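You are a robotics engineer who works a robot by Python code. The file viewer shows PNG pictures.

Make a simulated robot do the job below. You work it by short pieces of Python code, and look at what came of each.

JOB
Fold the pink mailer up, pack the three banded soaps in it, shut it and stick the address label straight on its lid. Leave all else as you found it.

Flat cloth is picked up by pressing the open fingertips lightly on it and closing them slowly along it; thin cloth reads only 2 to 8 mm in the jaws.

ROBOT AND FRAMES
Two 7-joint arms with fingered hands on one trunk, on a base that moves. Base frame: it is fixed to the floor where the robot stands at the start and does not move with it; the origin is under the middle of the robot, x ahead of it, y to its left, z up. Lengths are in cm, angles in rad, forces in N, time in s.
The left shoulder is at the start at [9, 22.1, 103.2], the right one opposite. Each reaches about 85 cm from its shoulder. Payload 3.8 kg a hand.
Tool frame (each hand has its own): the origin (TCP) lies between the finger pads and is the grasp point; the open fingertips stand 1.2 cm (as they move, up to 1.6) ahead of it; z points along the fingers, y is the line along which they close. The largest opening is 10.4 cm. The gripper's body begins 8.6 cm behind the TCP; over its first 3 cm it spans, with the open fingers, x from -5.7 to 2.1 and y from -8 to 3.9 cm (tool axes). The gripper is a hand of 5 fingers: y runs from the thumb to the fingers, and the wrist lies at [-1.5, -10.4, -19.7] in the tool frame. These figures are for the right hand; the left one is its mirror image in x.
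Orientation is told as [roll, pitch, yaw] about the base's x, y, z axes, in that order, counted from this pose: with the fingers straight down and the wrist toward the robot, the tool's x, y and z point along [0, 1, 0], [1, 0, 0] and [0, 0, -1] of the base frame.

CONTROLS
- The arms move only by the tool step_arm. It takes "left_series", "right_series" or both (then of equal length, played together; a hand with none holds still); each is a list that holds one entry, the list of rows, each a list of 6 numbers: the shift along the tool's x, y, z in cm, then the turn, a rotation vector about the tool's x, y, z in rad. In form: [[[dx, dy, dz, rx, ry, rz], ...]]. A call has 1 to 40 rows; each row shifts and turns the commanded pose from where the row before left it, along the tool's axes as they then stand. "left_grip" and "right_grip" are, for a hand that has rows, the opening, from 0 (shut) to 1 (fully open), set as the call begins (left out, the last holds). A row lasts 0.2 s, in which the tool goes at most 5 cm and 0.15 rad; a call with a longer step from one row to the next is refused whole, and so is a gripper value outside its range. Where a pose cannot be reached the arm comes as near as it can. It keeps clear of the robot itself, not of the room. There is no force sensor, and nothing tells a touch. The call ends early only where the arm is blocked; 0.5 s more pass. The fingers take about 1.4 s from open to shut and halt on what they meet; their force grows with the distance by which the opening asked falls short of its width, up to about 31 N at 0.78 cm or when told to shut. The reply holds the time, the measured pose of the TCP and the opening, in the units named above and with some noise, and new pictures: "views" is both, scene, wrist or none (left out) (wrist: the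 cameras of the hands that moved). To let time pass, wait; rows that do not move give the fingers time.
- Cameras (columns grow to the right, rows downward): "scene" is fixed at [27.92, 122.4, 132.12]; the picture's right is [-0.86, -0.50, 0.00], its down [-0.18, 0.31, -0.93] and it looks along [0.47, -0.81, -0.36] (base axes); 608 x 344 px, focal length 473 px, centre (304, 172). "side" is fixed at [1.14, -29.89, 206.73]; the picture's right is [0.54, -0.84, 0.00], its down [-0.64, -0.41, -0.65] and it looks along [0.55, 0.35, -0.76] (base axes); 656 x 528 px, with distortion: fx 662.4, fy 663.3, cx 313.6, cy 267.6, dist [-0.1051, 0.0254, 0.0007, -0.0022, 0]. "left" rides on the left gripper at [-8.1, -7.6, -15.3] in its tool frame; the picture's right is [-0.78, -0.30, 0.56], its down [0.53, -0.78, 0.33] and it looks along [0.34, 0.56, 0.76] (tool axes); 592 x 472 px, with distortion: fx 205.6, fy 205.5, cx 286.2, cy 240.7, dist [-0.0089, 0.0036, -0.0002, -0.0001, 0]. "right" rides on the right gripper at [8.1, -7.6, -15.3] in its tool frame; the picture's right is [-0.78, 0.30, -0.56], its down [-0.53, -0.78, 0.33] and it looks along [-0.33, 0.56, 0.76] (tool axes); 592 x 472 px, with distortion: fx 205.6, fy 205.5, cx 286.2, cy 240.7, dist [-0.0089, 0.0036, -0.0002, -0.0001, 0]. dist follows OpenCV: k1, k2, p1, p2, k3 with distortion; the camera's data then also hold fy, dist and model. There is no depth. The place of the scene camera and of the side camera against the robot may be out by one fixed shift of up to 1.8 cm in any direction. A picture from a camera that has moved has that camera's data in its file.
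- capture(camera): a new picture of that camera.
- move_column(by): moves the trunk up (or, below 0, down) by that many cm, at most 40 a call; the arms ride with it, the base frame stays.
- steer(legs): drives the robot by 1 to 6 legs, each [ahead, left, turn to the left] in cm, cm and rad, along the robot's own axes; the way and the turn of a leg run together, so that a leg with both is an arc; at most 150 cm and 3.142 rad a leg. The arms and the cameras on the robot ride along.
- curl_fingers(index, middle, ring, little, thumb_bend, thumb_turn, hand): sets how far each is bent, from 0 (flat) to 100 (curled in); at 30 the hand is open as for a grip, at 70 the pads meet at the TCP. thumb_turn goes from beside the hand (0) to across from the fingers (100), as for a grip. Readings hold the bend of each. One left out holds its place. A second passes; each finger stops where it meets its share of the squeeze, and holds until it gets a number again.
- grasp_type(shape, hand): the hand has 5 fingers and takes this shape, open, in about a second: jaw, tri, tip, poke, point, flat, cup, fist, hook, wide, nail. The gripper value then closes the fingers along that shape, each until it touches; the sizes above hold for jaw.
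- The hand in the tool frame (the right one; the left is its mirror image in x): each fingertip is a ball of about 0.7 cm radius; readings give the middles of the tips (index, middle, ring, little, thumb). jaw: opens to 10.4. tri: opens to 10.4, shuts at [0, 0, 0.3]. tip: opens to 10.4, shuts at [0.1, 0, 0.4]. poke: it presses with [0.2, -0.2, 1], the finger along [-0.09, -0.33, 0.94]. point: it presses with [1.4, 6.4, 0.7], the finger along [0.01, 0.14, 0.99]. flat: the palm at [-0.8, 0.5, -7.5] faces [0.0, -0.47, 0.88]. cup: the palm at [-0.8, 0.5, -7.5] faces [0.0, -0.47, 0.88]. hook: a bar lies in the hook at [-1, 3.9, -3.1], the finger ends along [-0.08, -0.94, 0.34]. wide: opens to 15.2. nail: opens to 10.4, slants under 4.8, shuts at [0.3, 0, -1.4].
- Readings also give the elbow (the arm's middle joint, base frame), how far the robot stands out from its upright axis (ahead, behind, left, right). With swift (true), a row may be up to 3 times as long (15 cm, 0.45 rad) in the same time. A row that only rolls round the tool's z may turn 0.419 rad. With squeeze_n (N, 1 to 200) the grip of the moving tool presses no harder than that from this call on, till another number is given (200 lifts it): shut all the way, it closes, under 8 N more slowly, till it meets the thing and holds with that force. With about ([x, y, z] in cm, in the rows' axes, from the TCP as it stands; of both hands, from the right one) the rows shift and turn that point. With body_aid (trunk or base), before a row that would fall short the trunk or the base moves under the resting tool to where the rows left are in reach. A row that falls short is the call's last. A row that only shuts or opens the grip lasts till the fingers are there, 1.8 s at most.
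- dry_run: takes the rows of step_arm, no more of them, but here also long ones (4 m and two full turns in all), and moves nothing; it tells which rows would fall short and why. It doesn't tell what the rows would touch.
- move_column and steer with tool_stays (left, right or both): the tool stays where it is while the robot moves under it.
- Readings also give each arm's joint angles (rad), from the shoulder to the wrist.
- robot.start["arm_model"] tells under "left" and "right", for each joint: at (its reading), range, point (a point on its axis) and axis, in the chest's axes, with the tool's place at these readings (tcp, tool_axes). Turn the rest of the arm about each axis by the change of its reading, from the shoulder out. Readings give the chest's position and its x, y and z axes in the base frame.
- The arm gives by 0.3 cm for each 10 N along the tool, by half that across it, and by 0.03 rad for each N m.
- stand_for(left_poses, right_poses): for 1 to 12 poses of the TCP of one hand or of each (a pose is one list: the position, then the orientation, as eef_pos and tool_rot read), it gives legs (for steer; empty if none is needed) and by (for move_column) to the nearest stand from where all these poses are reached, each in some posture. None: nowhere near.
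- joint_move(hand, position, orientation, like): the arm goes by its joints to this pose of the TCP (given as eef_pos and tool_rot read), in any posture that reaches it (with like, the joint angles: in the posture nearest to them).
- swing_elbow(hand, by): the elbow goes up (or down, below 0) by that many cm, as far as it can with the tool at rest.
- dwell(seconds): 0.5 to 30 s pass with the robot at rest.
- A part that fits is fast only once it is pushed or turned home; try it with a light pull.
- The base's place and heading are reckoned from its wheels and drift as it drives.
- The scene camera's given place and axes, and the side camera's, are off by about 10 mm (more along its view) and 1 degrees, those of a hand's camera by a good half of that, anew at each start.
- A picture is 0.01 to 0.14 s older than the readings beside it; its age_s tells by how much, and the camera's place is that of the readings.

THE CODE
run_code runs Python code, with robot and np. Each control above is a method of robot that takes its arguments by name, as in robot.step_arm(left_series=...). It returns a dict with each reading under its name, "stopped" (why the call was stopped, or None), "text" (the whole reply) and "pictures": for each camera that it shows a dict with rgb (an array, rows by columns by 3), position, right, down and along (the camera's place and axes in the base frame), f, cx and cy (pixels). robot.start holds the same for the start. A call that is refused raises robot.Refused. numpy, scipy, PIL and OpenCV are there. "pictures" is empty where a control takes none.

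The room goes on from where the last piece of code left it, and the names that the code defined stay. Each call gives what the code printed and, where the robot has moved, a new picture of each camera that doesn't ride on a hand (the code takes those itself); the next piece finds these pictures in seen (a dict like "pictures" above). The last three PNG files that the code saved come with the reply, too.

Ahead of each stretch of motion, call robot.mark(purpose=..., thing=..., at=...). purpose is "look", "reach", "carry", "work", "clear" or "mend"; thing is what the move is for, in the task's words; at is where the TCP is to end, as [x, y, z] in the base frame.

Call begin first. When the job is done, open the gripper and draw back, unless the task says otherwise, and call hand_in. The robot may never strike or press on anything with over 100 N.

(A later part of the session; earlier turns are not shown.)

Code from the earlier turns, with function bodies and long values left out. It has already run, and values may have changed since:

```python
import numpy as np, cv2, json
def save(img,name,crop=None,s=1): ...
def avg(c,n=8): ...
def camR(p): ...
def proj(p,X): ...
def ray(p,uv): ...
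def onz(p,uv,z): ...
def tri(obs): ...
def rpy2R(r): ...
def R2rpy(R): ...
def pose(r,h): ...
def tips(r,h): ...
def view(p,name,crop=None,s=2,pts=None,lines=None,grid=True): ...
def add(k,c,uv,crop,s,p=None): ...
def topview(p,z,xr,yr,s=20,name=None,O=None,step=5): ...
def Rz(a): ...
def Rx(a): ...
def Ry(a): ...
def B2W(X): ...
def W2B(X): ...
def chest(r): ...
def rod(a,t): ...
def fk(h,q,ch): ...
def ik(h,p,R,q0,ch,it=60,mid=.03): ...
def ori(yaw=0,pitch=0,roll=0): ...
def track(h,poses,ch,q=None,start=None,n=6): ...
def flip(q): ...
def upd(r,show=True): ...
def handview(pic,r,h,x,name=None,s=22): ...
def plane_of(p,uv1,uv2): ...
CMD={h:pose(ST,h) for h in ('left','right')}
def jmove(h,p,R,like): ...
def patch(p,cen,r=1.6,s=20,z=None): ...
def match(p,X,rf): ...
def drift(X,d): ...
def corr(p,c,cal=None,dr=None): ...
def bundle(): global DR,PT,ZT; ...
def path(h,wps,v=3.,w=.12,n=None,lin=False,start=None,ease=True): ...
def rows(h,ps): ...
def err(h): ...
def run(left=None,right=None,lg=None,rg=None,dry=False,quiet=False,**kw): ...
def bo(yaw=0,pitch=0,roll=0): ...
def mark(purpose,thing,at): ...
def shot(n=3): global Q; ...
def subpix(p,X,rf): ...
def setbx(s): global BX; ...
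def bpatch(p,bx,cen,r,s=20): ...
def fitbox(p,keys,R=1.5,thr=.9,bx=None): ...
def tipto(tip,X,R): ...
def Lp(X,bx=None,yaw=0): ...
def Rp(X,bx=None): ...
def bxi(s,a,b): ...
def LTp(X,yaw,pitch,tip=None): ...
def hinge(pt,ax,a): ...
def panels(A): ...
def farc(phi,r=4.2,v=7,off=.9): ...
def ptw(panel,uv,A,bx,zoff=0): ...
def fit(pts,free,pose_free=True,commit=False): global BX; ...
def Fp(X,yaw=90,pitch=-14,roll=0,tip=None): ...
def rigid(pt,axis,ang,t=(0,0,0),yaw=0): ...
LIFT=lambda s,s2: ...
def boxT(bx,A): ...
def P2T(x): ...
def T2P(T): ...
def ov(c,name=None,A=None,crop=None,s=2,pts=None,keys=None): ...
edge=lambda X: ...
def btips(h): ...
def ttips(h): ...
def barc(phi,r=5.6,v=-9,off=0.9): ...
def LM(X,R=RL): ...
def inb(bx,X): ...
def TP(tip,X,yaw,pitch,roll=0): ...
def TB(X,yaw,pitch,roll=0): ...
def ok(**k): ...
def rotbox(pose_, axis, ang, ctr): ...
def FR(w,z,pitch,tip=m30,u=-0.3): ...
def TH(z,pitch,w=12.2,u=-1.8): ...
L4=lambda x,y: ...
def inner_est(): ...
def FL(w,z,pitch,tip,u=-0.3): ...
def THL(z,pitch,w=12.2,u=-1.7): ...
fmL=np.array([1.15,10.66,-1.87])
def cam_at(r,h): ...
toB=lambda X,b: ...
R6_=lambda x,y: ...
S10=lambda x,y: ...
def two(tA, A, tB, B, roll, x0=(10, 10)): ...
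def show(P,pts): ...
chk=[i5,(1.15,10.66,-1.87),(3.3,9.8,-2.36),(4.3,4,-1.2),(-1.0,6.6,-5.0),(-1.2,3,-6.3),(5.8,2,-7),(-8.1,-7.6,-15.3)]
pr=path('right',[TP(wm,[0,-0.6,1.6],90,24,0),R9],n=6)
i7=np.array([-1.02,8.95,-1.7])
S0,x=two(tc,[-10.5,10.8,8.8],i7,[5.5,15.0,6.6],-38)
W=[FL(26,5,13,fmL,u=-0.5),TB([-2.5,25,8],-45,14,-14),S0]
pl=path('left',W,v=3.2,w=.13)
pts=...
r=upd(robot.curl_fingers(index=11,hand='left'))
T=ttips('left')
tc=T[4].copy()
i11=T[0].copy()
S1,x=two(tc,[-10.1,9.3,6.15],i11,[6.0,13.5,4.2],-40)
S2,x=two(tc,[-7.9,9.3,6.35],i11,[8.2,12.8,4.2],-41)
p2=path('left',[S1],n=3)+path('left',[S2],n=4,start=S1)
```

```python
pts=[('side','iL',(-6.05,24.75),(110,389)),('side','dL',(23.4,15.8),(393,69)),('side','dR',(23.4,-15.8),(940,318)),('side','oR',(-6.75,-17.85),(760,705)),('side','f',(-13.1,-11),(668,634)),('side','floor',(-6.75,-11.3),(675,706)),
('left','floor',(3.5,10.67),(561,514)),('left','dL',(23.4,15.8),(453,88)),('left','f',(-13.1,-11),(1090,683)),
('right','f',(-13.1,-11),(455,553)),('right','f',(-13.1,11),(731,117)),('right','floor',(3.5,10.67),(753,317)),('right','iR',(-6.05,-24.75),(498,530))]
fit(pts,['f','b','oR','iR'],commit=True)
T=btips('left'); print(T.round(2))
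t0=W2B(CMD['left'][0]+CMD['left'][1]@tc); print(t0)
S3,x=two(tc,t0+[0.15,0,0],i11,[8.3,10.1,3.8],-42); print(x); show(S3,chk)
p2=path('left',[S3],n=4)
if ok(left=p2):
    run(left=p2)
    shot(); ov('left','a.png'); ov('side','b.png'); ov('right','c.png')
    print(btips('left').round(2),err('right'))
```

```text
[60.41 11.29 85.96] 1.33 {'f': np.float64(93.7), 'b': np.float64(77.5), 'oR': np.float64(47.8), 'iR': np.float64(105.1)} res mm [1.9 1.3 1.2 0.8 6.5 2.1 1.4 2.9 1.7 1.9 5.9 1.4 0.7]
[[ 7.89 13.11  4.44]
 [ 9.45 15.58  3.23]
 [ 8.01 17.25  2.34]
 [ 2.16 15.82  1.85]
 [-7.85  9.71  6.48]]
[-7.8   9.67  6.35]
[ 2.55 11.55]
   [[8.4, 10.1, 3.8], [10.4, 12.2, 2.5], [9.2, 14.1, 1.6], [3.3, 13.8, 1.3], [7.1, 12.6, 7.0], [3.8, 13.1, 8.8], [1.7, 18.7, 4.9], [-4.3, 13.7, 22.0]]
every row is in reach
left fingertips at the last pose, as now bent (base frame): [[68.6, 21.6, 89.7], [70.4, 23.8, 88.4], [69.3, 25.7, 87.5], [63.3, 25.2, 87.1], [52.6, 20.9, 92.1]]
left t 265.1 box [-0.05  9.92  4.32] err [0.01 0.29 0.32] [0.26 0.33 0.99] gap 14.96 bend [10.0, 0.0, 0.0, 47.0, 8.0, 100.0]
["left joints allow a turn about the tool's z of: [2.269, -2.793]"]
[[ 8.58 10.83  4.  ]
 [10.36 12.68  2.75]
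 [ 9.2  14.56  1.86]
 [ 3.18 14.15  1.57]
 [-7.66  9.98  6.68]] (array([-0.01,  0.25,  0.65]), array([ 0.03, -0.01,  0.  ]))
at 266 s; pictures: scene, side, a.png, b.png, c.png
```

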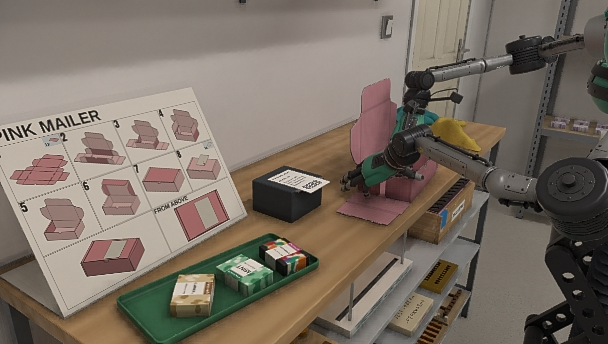

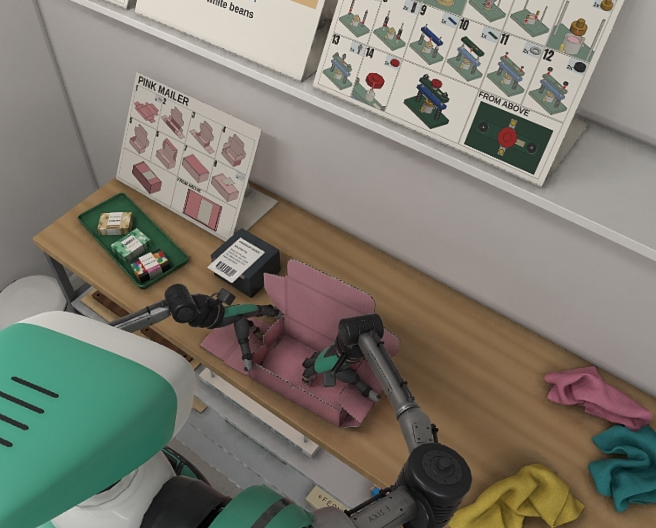

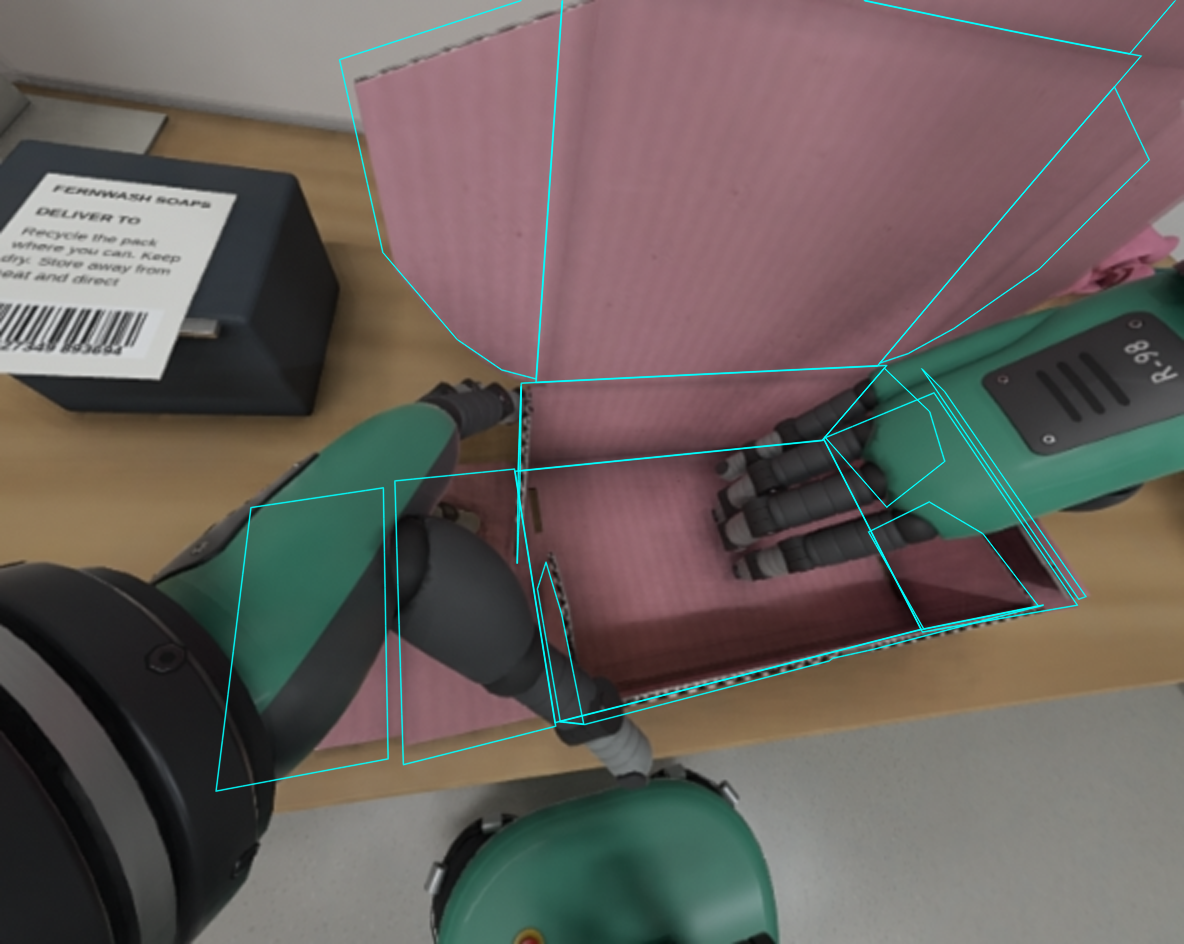

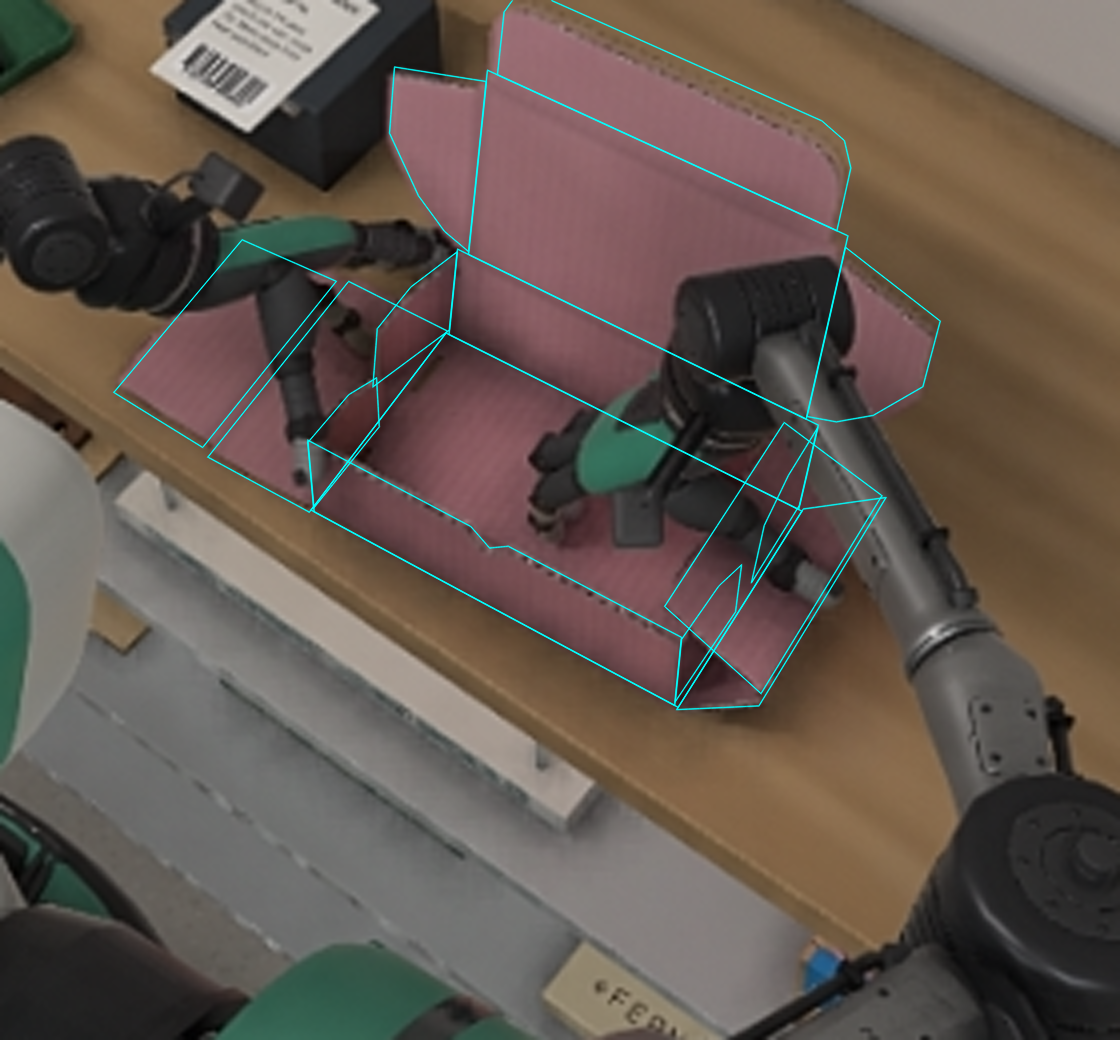

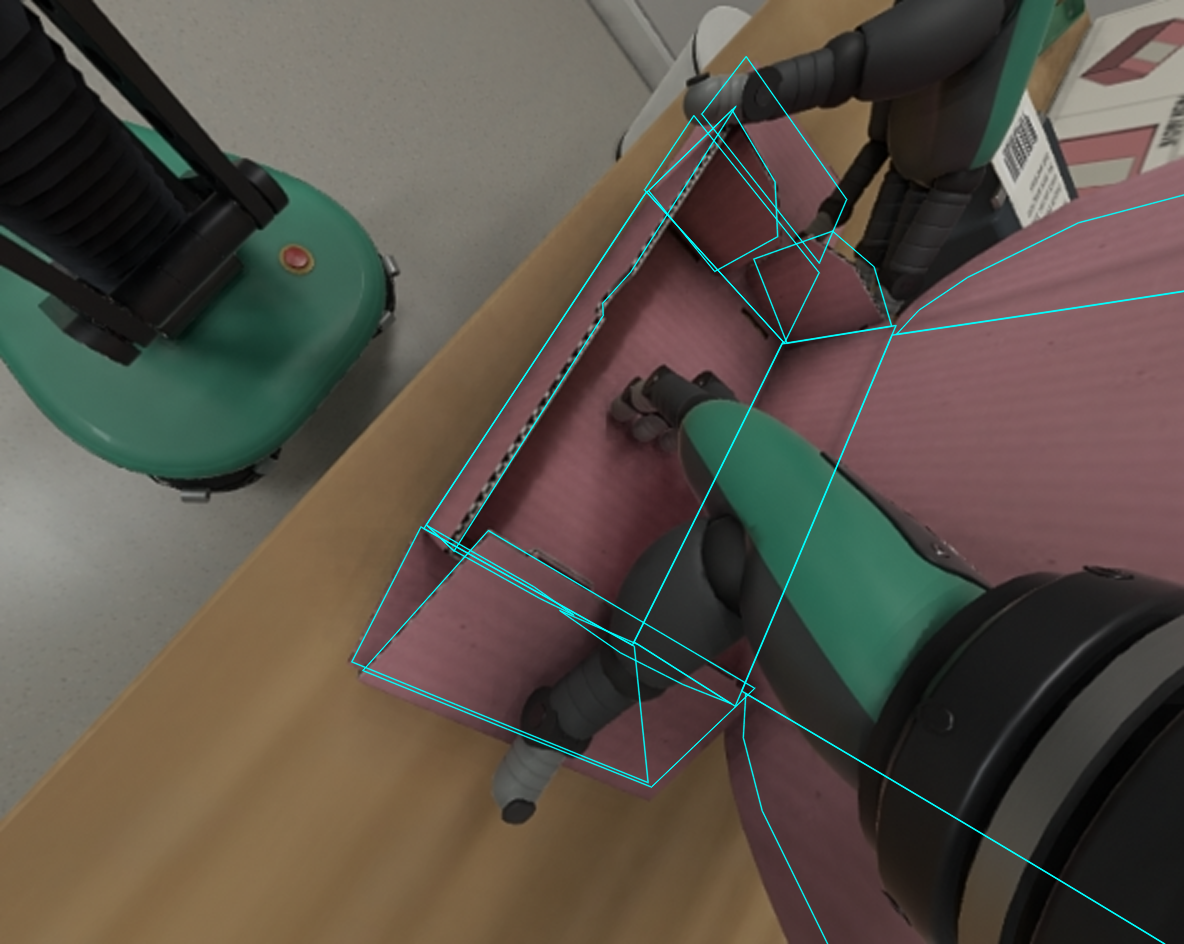

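```python
mark('mend','pink mailer: stand the front and back walls up again',CMD['left'][0])
r=upd(robot.curl_fingers(index=20,hand='left')); print(r['left_bend'],btips('left').round(2)[[0,4]],err('left'))
shot(); ov('left','a.png'); ov('side','b.png'); ov('scene','c.png')
```

```text
[14.0, 0.0, 0.0, 47.0, 7.0, 100.0] [[ 8.1  10.64  3.67]
 [-7.52 10.14  6.38]] (array([0.16, 0.12, 0.48]), array([0.01, 0.  , 0.01]))
at 267 s; pictures: scene, side, a.png, b.png, c.png
```

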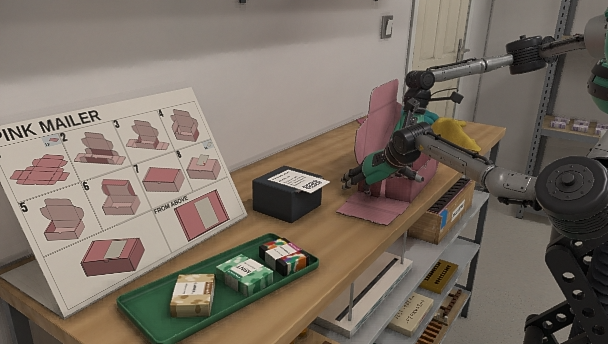

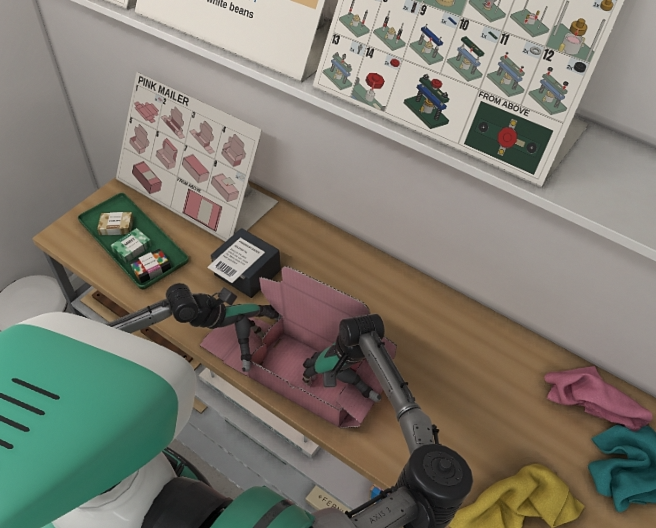

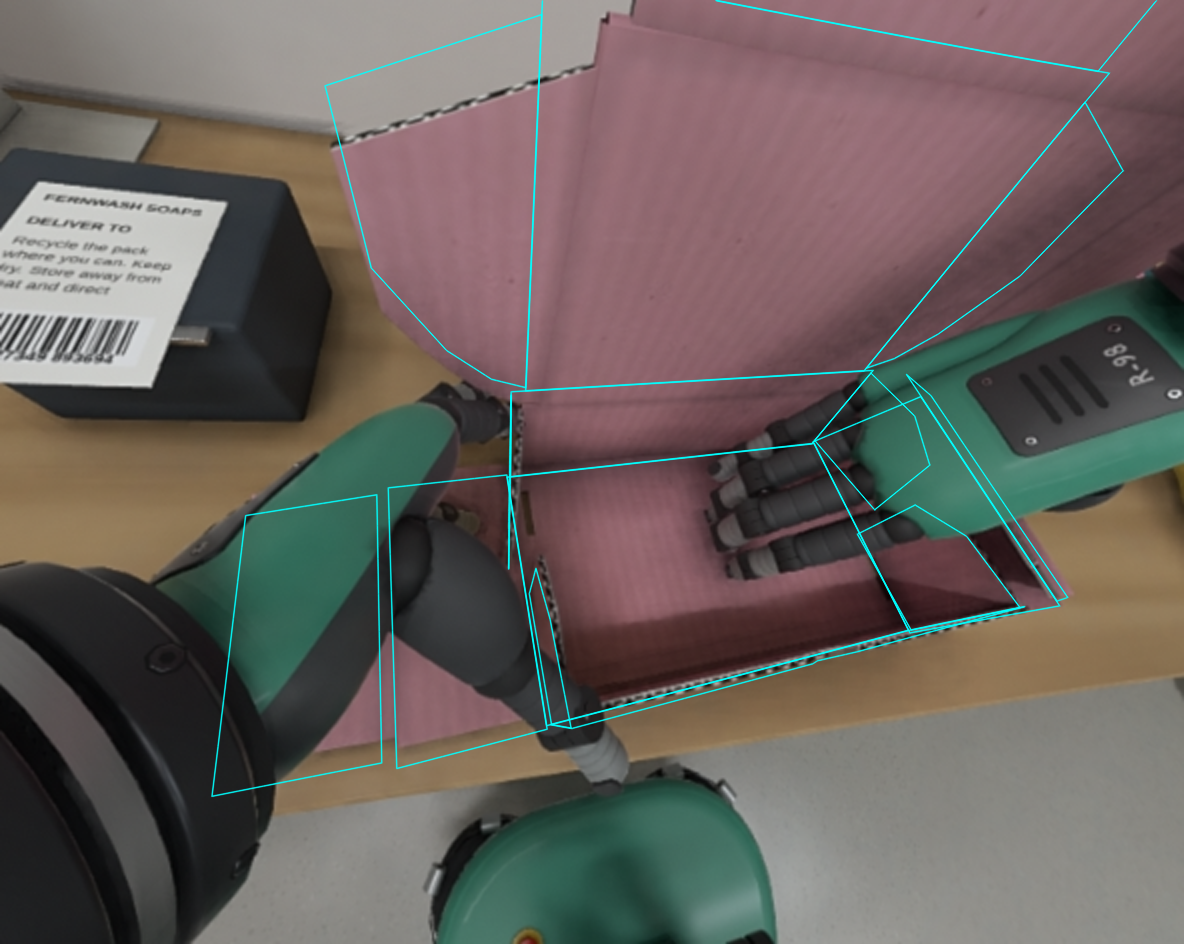

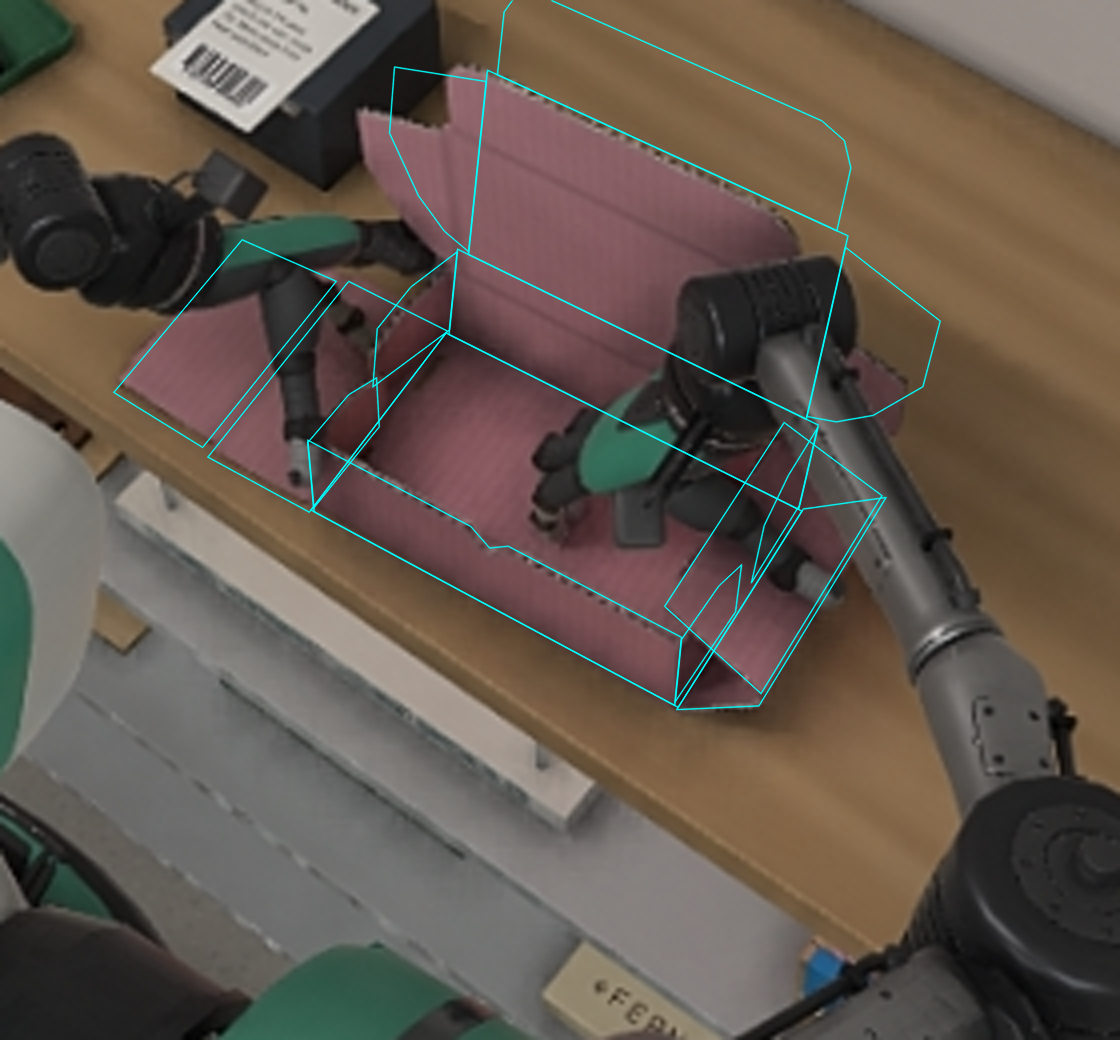

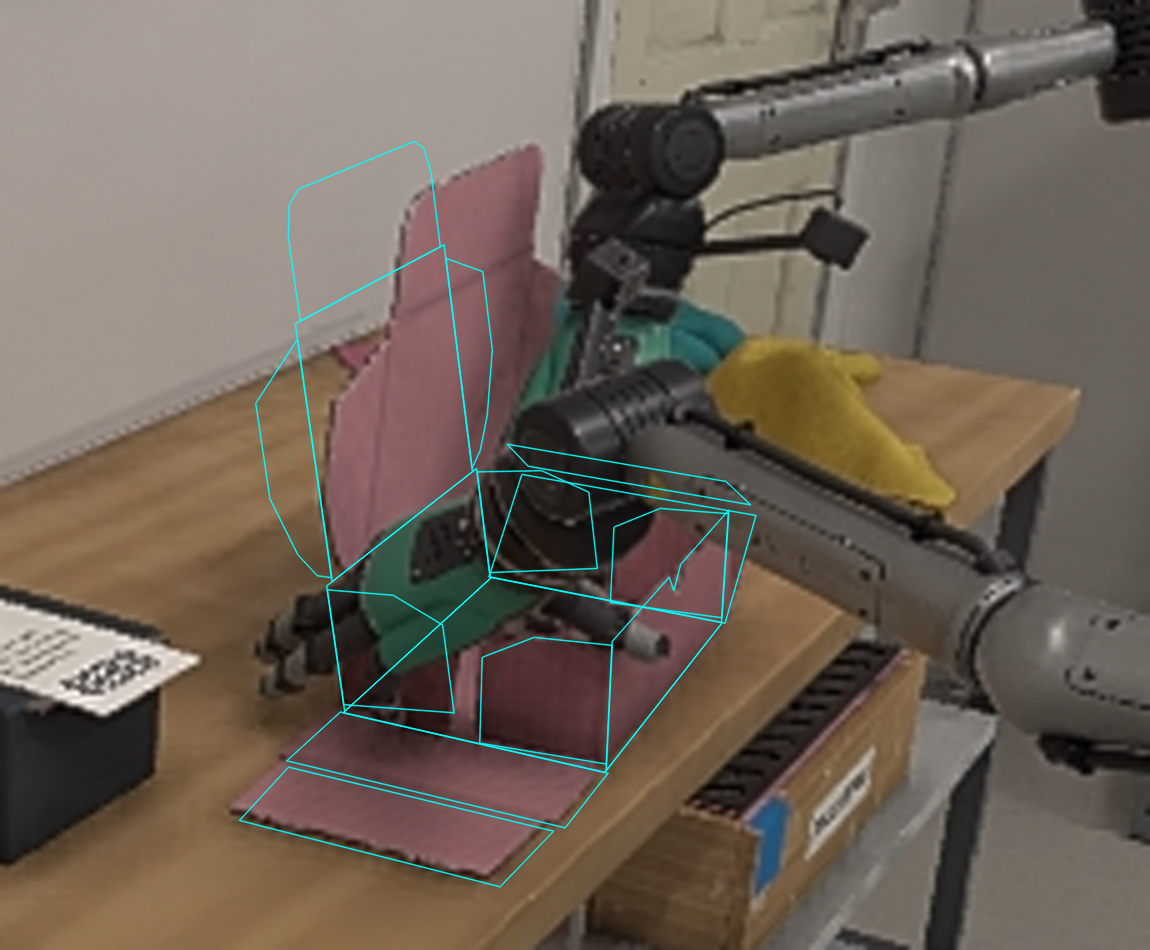

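```python
pts=[('side','iL',(-6.05,24.75),(120,383)),('side','dL',(23.4,15.8),(357,110)),('side','dR',(23.4,-15.8),(907,383)),('side','oR',(-6.75,-17.85),(757,712)),('side','f',(-13.1,-11),(672,639)),('side','floor',(-6.75,-11.3),(676,711)),
('left','floor',(3.5,10.67),(528,513)),('left','dL',(23.4,15.8),(331,146)),('left','f',(-13.1,-11),(1025,608)),('left','b',(13.1,11),(520,404)),
('scene','iL',(-6.05,24.75),(487,877)),('scene','iL',(6.05,24.75),(230,810))]
fit(pts,['f','b','oR'],commit=True)
print(btips('left').round(2))
tg=np.array([0,-2.4,0.3]); mg=np.array([-1.1,2.35,0.4])
def TG(w,z,pitch,u=-1.3): return TP(tg,[u,-w,z],90,pitch,0)
W=[TB([-1.2,-8.8,8],90,18,0),TB([-1.3,-10.5,11.5],90,0,0),TB([-1.3,-14.5,10.5],90,-24,0),TG(17.6,6.6,-37),TG(17.2,5.3,-38)]
pr=path('right',W,v=2.2,w=.12); print(len(pr))
p2=path('right',[TG(12.3,5.2,-38),TG(12.15,5.0,-24)],v=1.2,start=W[-1])
p3=path('right',[TG(12.1,4.3,-11),TG(12.1,3.4,-1),TG(12.1,2.75,6)],v=0.8,w=.08,start=p2[-1]); print(len(p2),len(p3))
ok(right=pr+p2+p3)
```

```text
[60.54 11.13 85.96] -0.02 {'f': np.float64(93.9), 'b': np.float64(91.3), 'oR': np.float64(46.5)} res mm [0.8 1.8 0.3 0.4 4.  0.6 2.5 1.  0.5 2.5 2.2 1.6]
[[ 7.71 10.98  3.67]
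 [10.09 12.86  2.92]
 [ 8.9  14.72  2.04]
 [ 2.88 14.2   1.74]
 [-7.89 10.11  6.38]]
13
8 8
every row is in reach
right fingertips at the last pose, as now bent (base frame): [[58.6, 9.9, 89.5], [60.3, 9.9, 89.2], [62.0, 10.1, 89.6], [63.8, 9.7, 91.8], [59.2, -6.7, 91.2]]
at 267 s; pictures: scene, side
```

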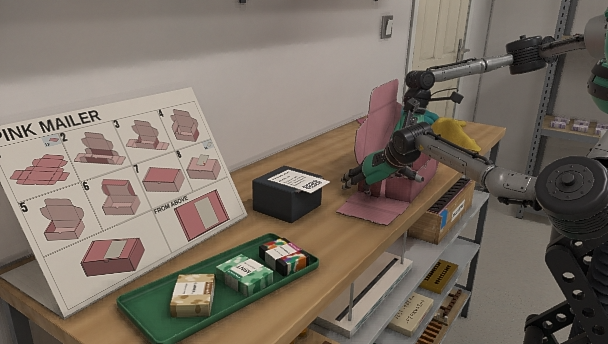

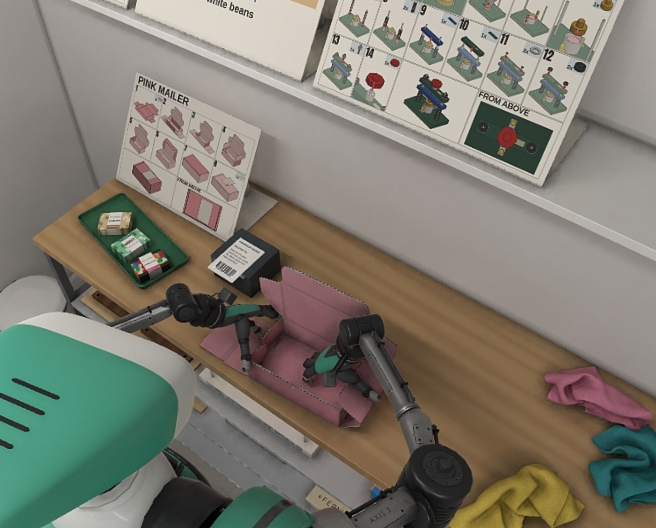

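```python
shot(5); ov('right','a.png'); ov('side','b.png',keys=['floor']); view(Q['right'],'c.png',(165,220,345,400),6)
```

```text
at 267 s; pictures: a.png, b.png, c.png
```

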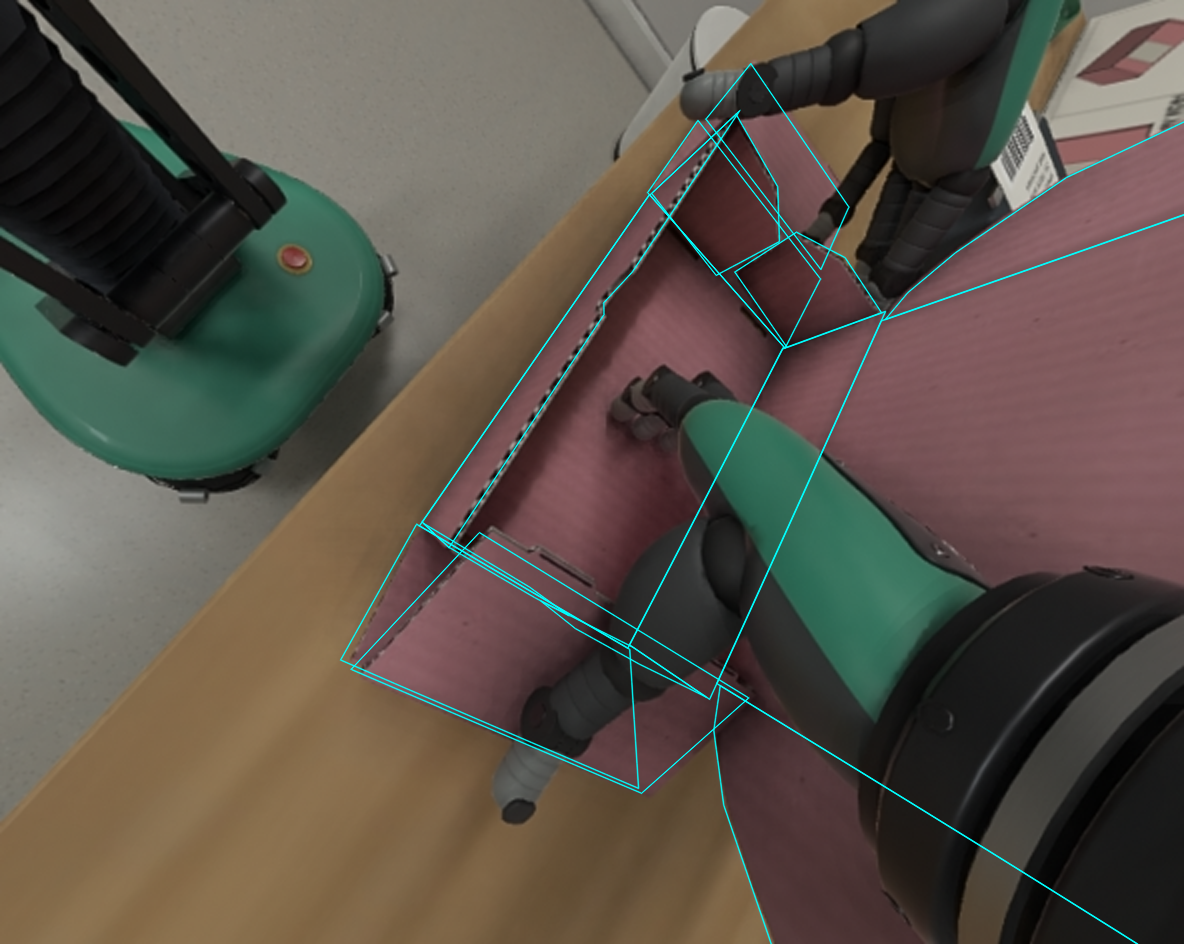

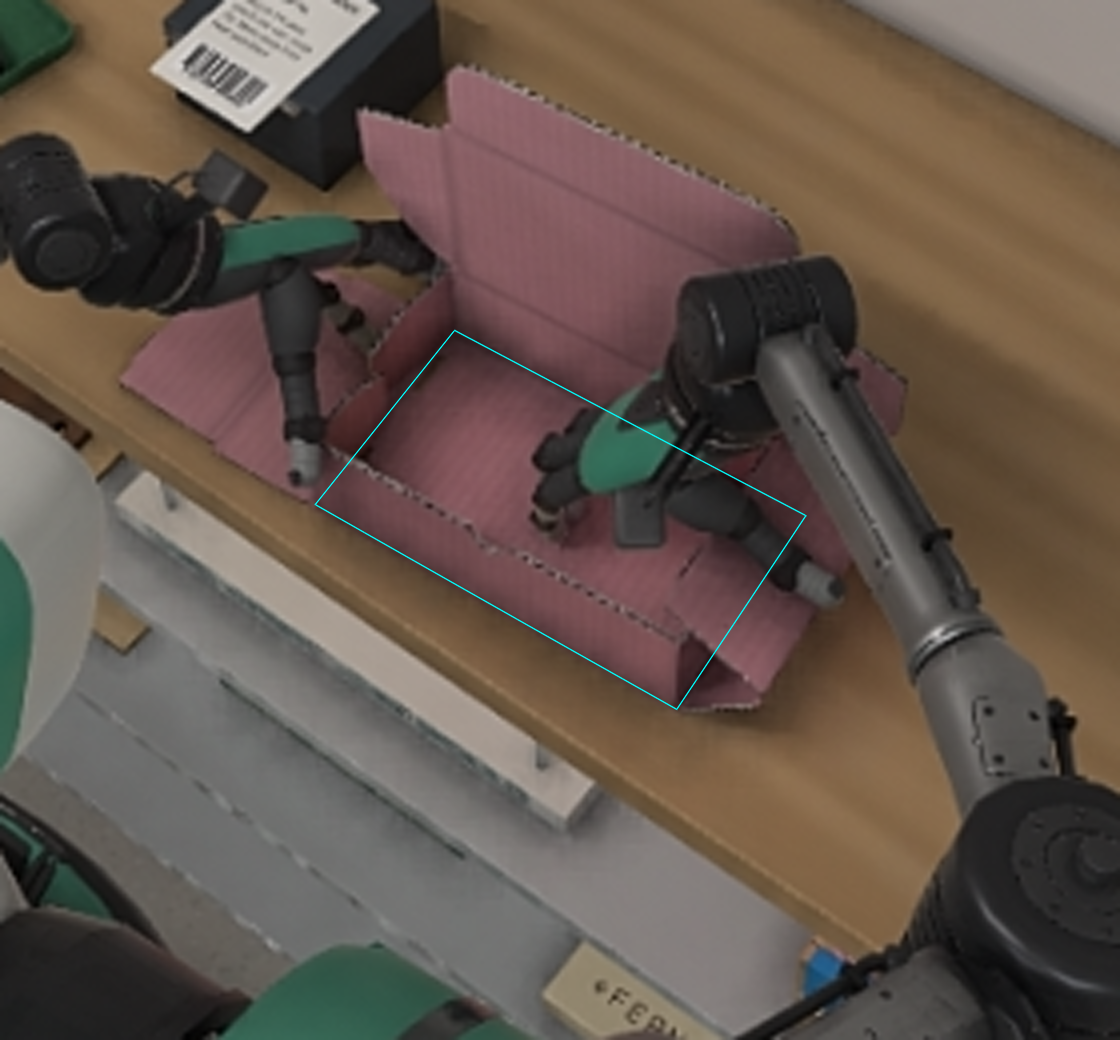

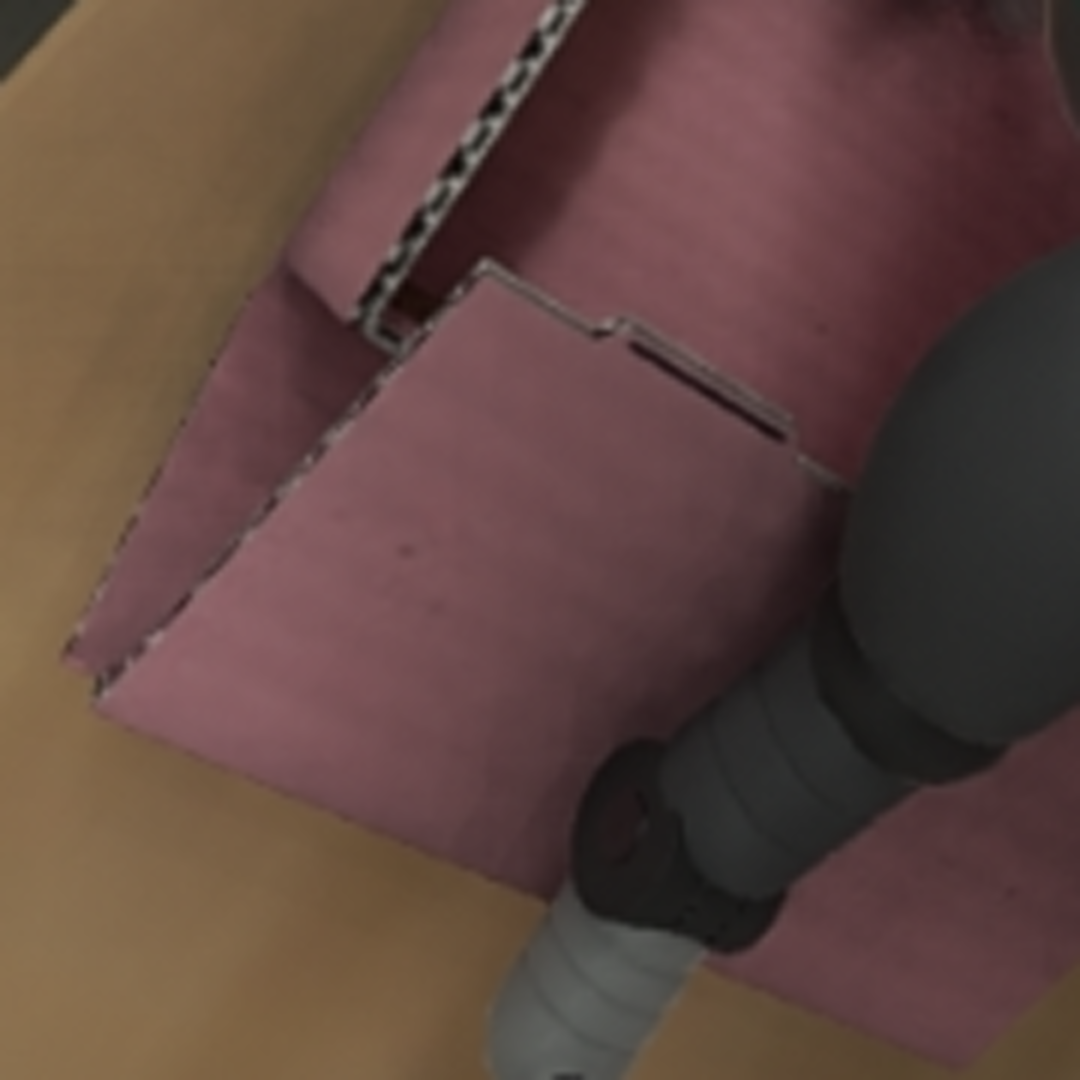

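```python
pts+=[('right','iR',(-6.05,-24.75),R6_(487,268)),('right','iR',(-6.4,-18.45),R6_(100,703)),('right','iR',(6.4,-18.45),R6_(962,1068)),('right','oR',(-6.75,-17.85),R6_(68,655)),('right','f',(-13.1,-11),R6_(368,318)),('right','floor',(-6.75,-11.2),R6_(288,245))]
fit(pts,['f','b','oR','iR'],commit=True)
W=[TB([-1.2,-8.8,8],90,18,0),TB([-1.3,-10.5,11.5],90,0,0),TB([-1.3,-14.5,10.5],90,-24,0),TG(17.6,6.6,-37),TG(17.2,5.3,-38)]
pa=path('right',W[:1],n=3,ease=False); pr=path('right',W[1:],v=1.6,w=.11,start=W[0]); print(len(pr))
p2=path('right',[TG(12.25,5.2,-38),TG(12.15,5.0,-24)],v=1.2,start=W[-1])
if ok(right=pa+pr+p2):
    mark('mend','pink mailer: take the right side again',W[-1][0])
    run(right=pa); run(right=pr,rg=0.22)
    shot(); ov('left','a.png'); ov('side','b.png'); ov('right','c.png')
    print(btips('right').round(2),ttips('right').round(2),err('left'))
```

```text
[60.72 11.16 85.96] 0.22 {'f': np.float64(92.1), 'b': np.float64(91.9), 'oR': np.float64(48.3), 'iR': np.float64(104.2)} res mm [1.3 1.1 1.  3.7 4.1 1.5 1.3 1.8 0.6 2.  2.1 2.  0.7 2.  2.3 1.1 1.2 2.7]
11
every row is in reach
right fingertips at the last pose, as now bent (base frame): [[58.8, 8.0, 97.0], [60.5, 8.2, 96.8], [62.2, 8.1, 97.2], [64.0, 6.7, 98.9], [59.5, -7.1, 90.2]]
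right t 267.7 box [-1.22 -8.69  8.1 ] err [-0.02  0.11  0.1 ] [-0.05  0.27 -0.07] gap 15.24 bend [14.0, 15.0, 13.0, 0.0, 0.0, 100.0]
["right joints allow a turn about the tool's z of: [3.665, -1.571]"]
right t 270.4 box [ -1.32 -15.33   7.12] err [-0.02  0.16  0.11] [0.04 0.23 0.02] gap 3.22 bend [59.0, 59.0, 57.0, 57.0, 57.0, 100.0]
["right joints allow a turn about the tool's z of: [1.047, -1.571]"]
[[ -1.92 -13.34   8.16]
 [ -0.27 -13.3    8.14]
 [  1.45 -13.41   8.65]
 [  3.01 -13.99   9.66]
 [ -1.27 -17.06   5.6 ]] [[ 0.6   2.21  0.41]
 [-1.05  2.23  0.44]
 [-2.76  2.46 -0.03]
 [-4.32  2.63 -1.19]
 [-0.05 -2.3   0.13]] (array([ 0.  , -0.08,  0.  ]), array([0.  , 0.  , 0.01]))
at 270 s; pictures: scene, side, a.png, b.png, c.png
```

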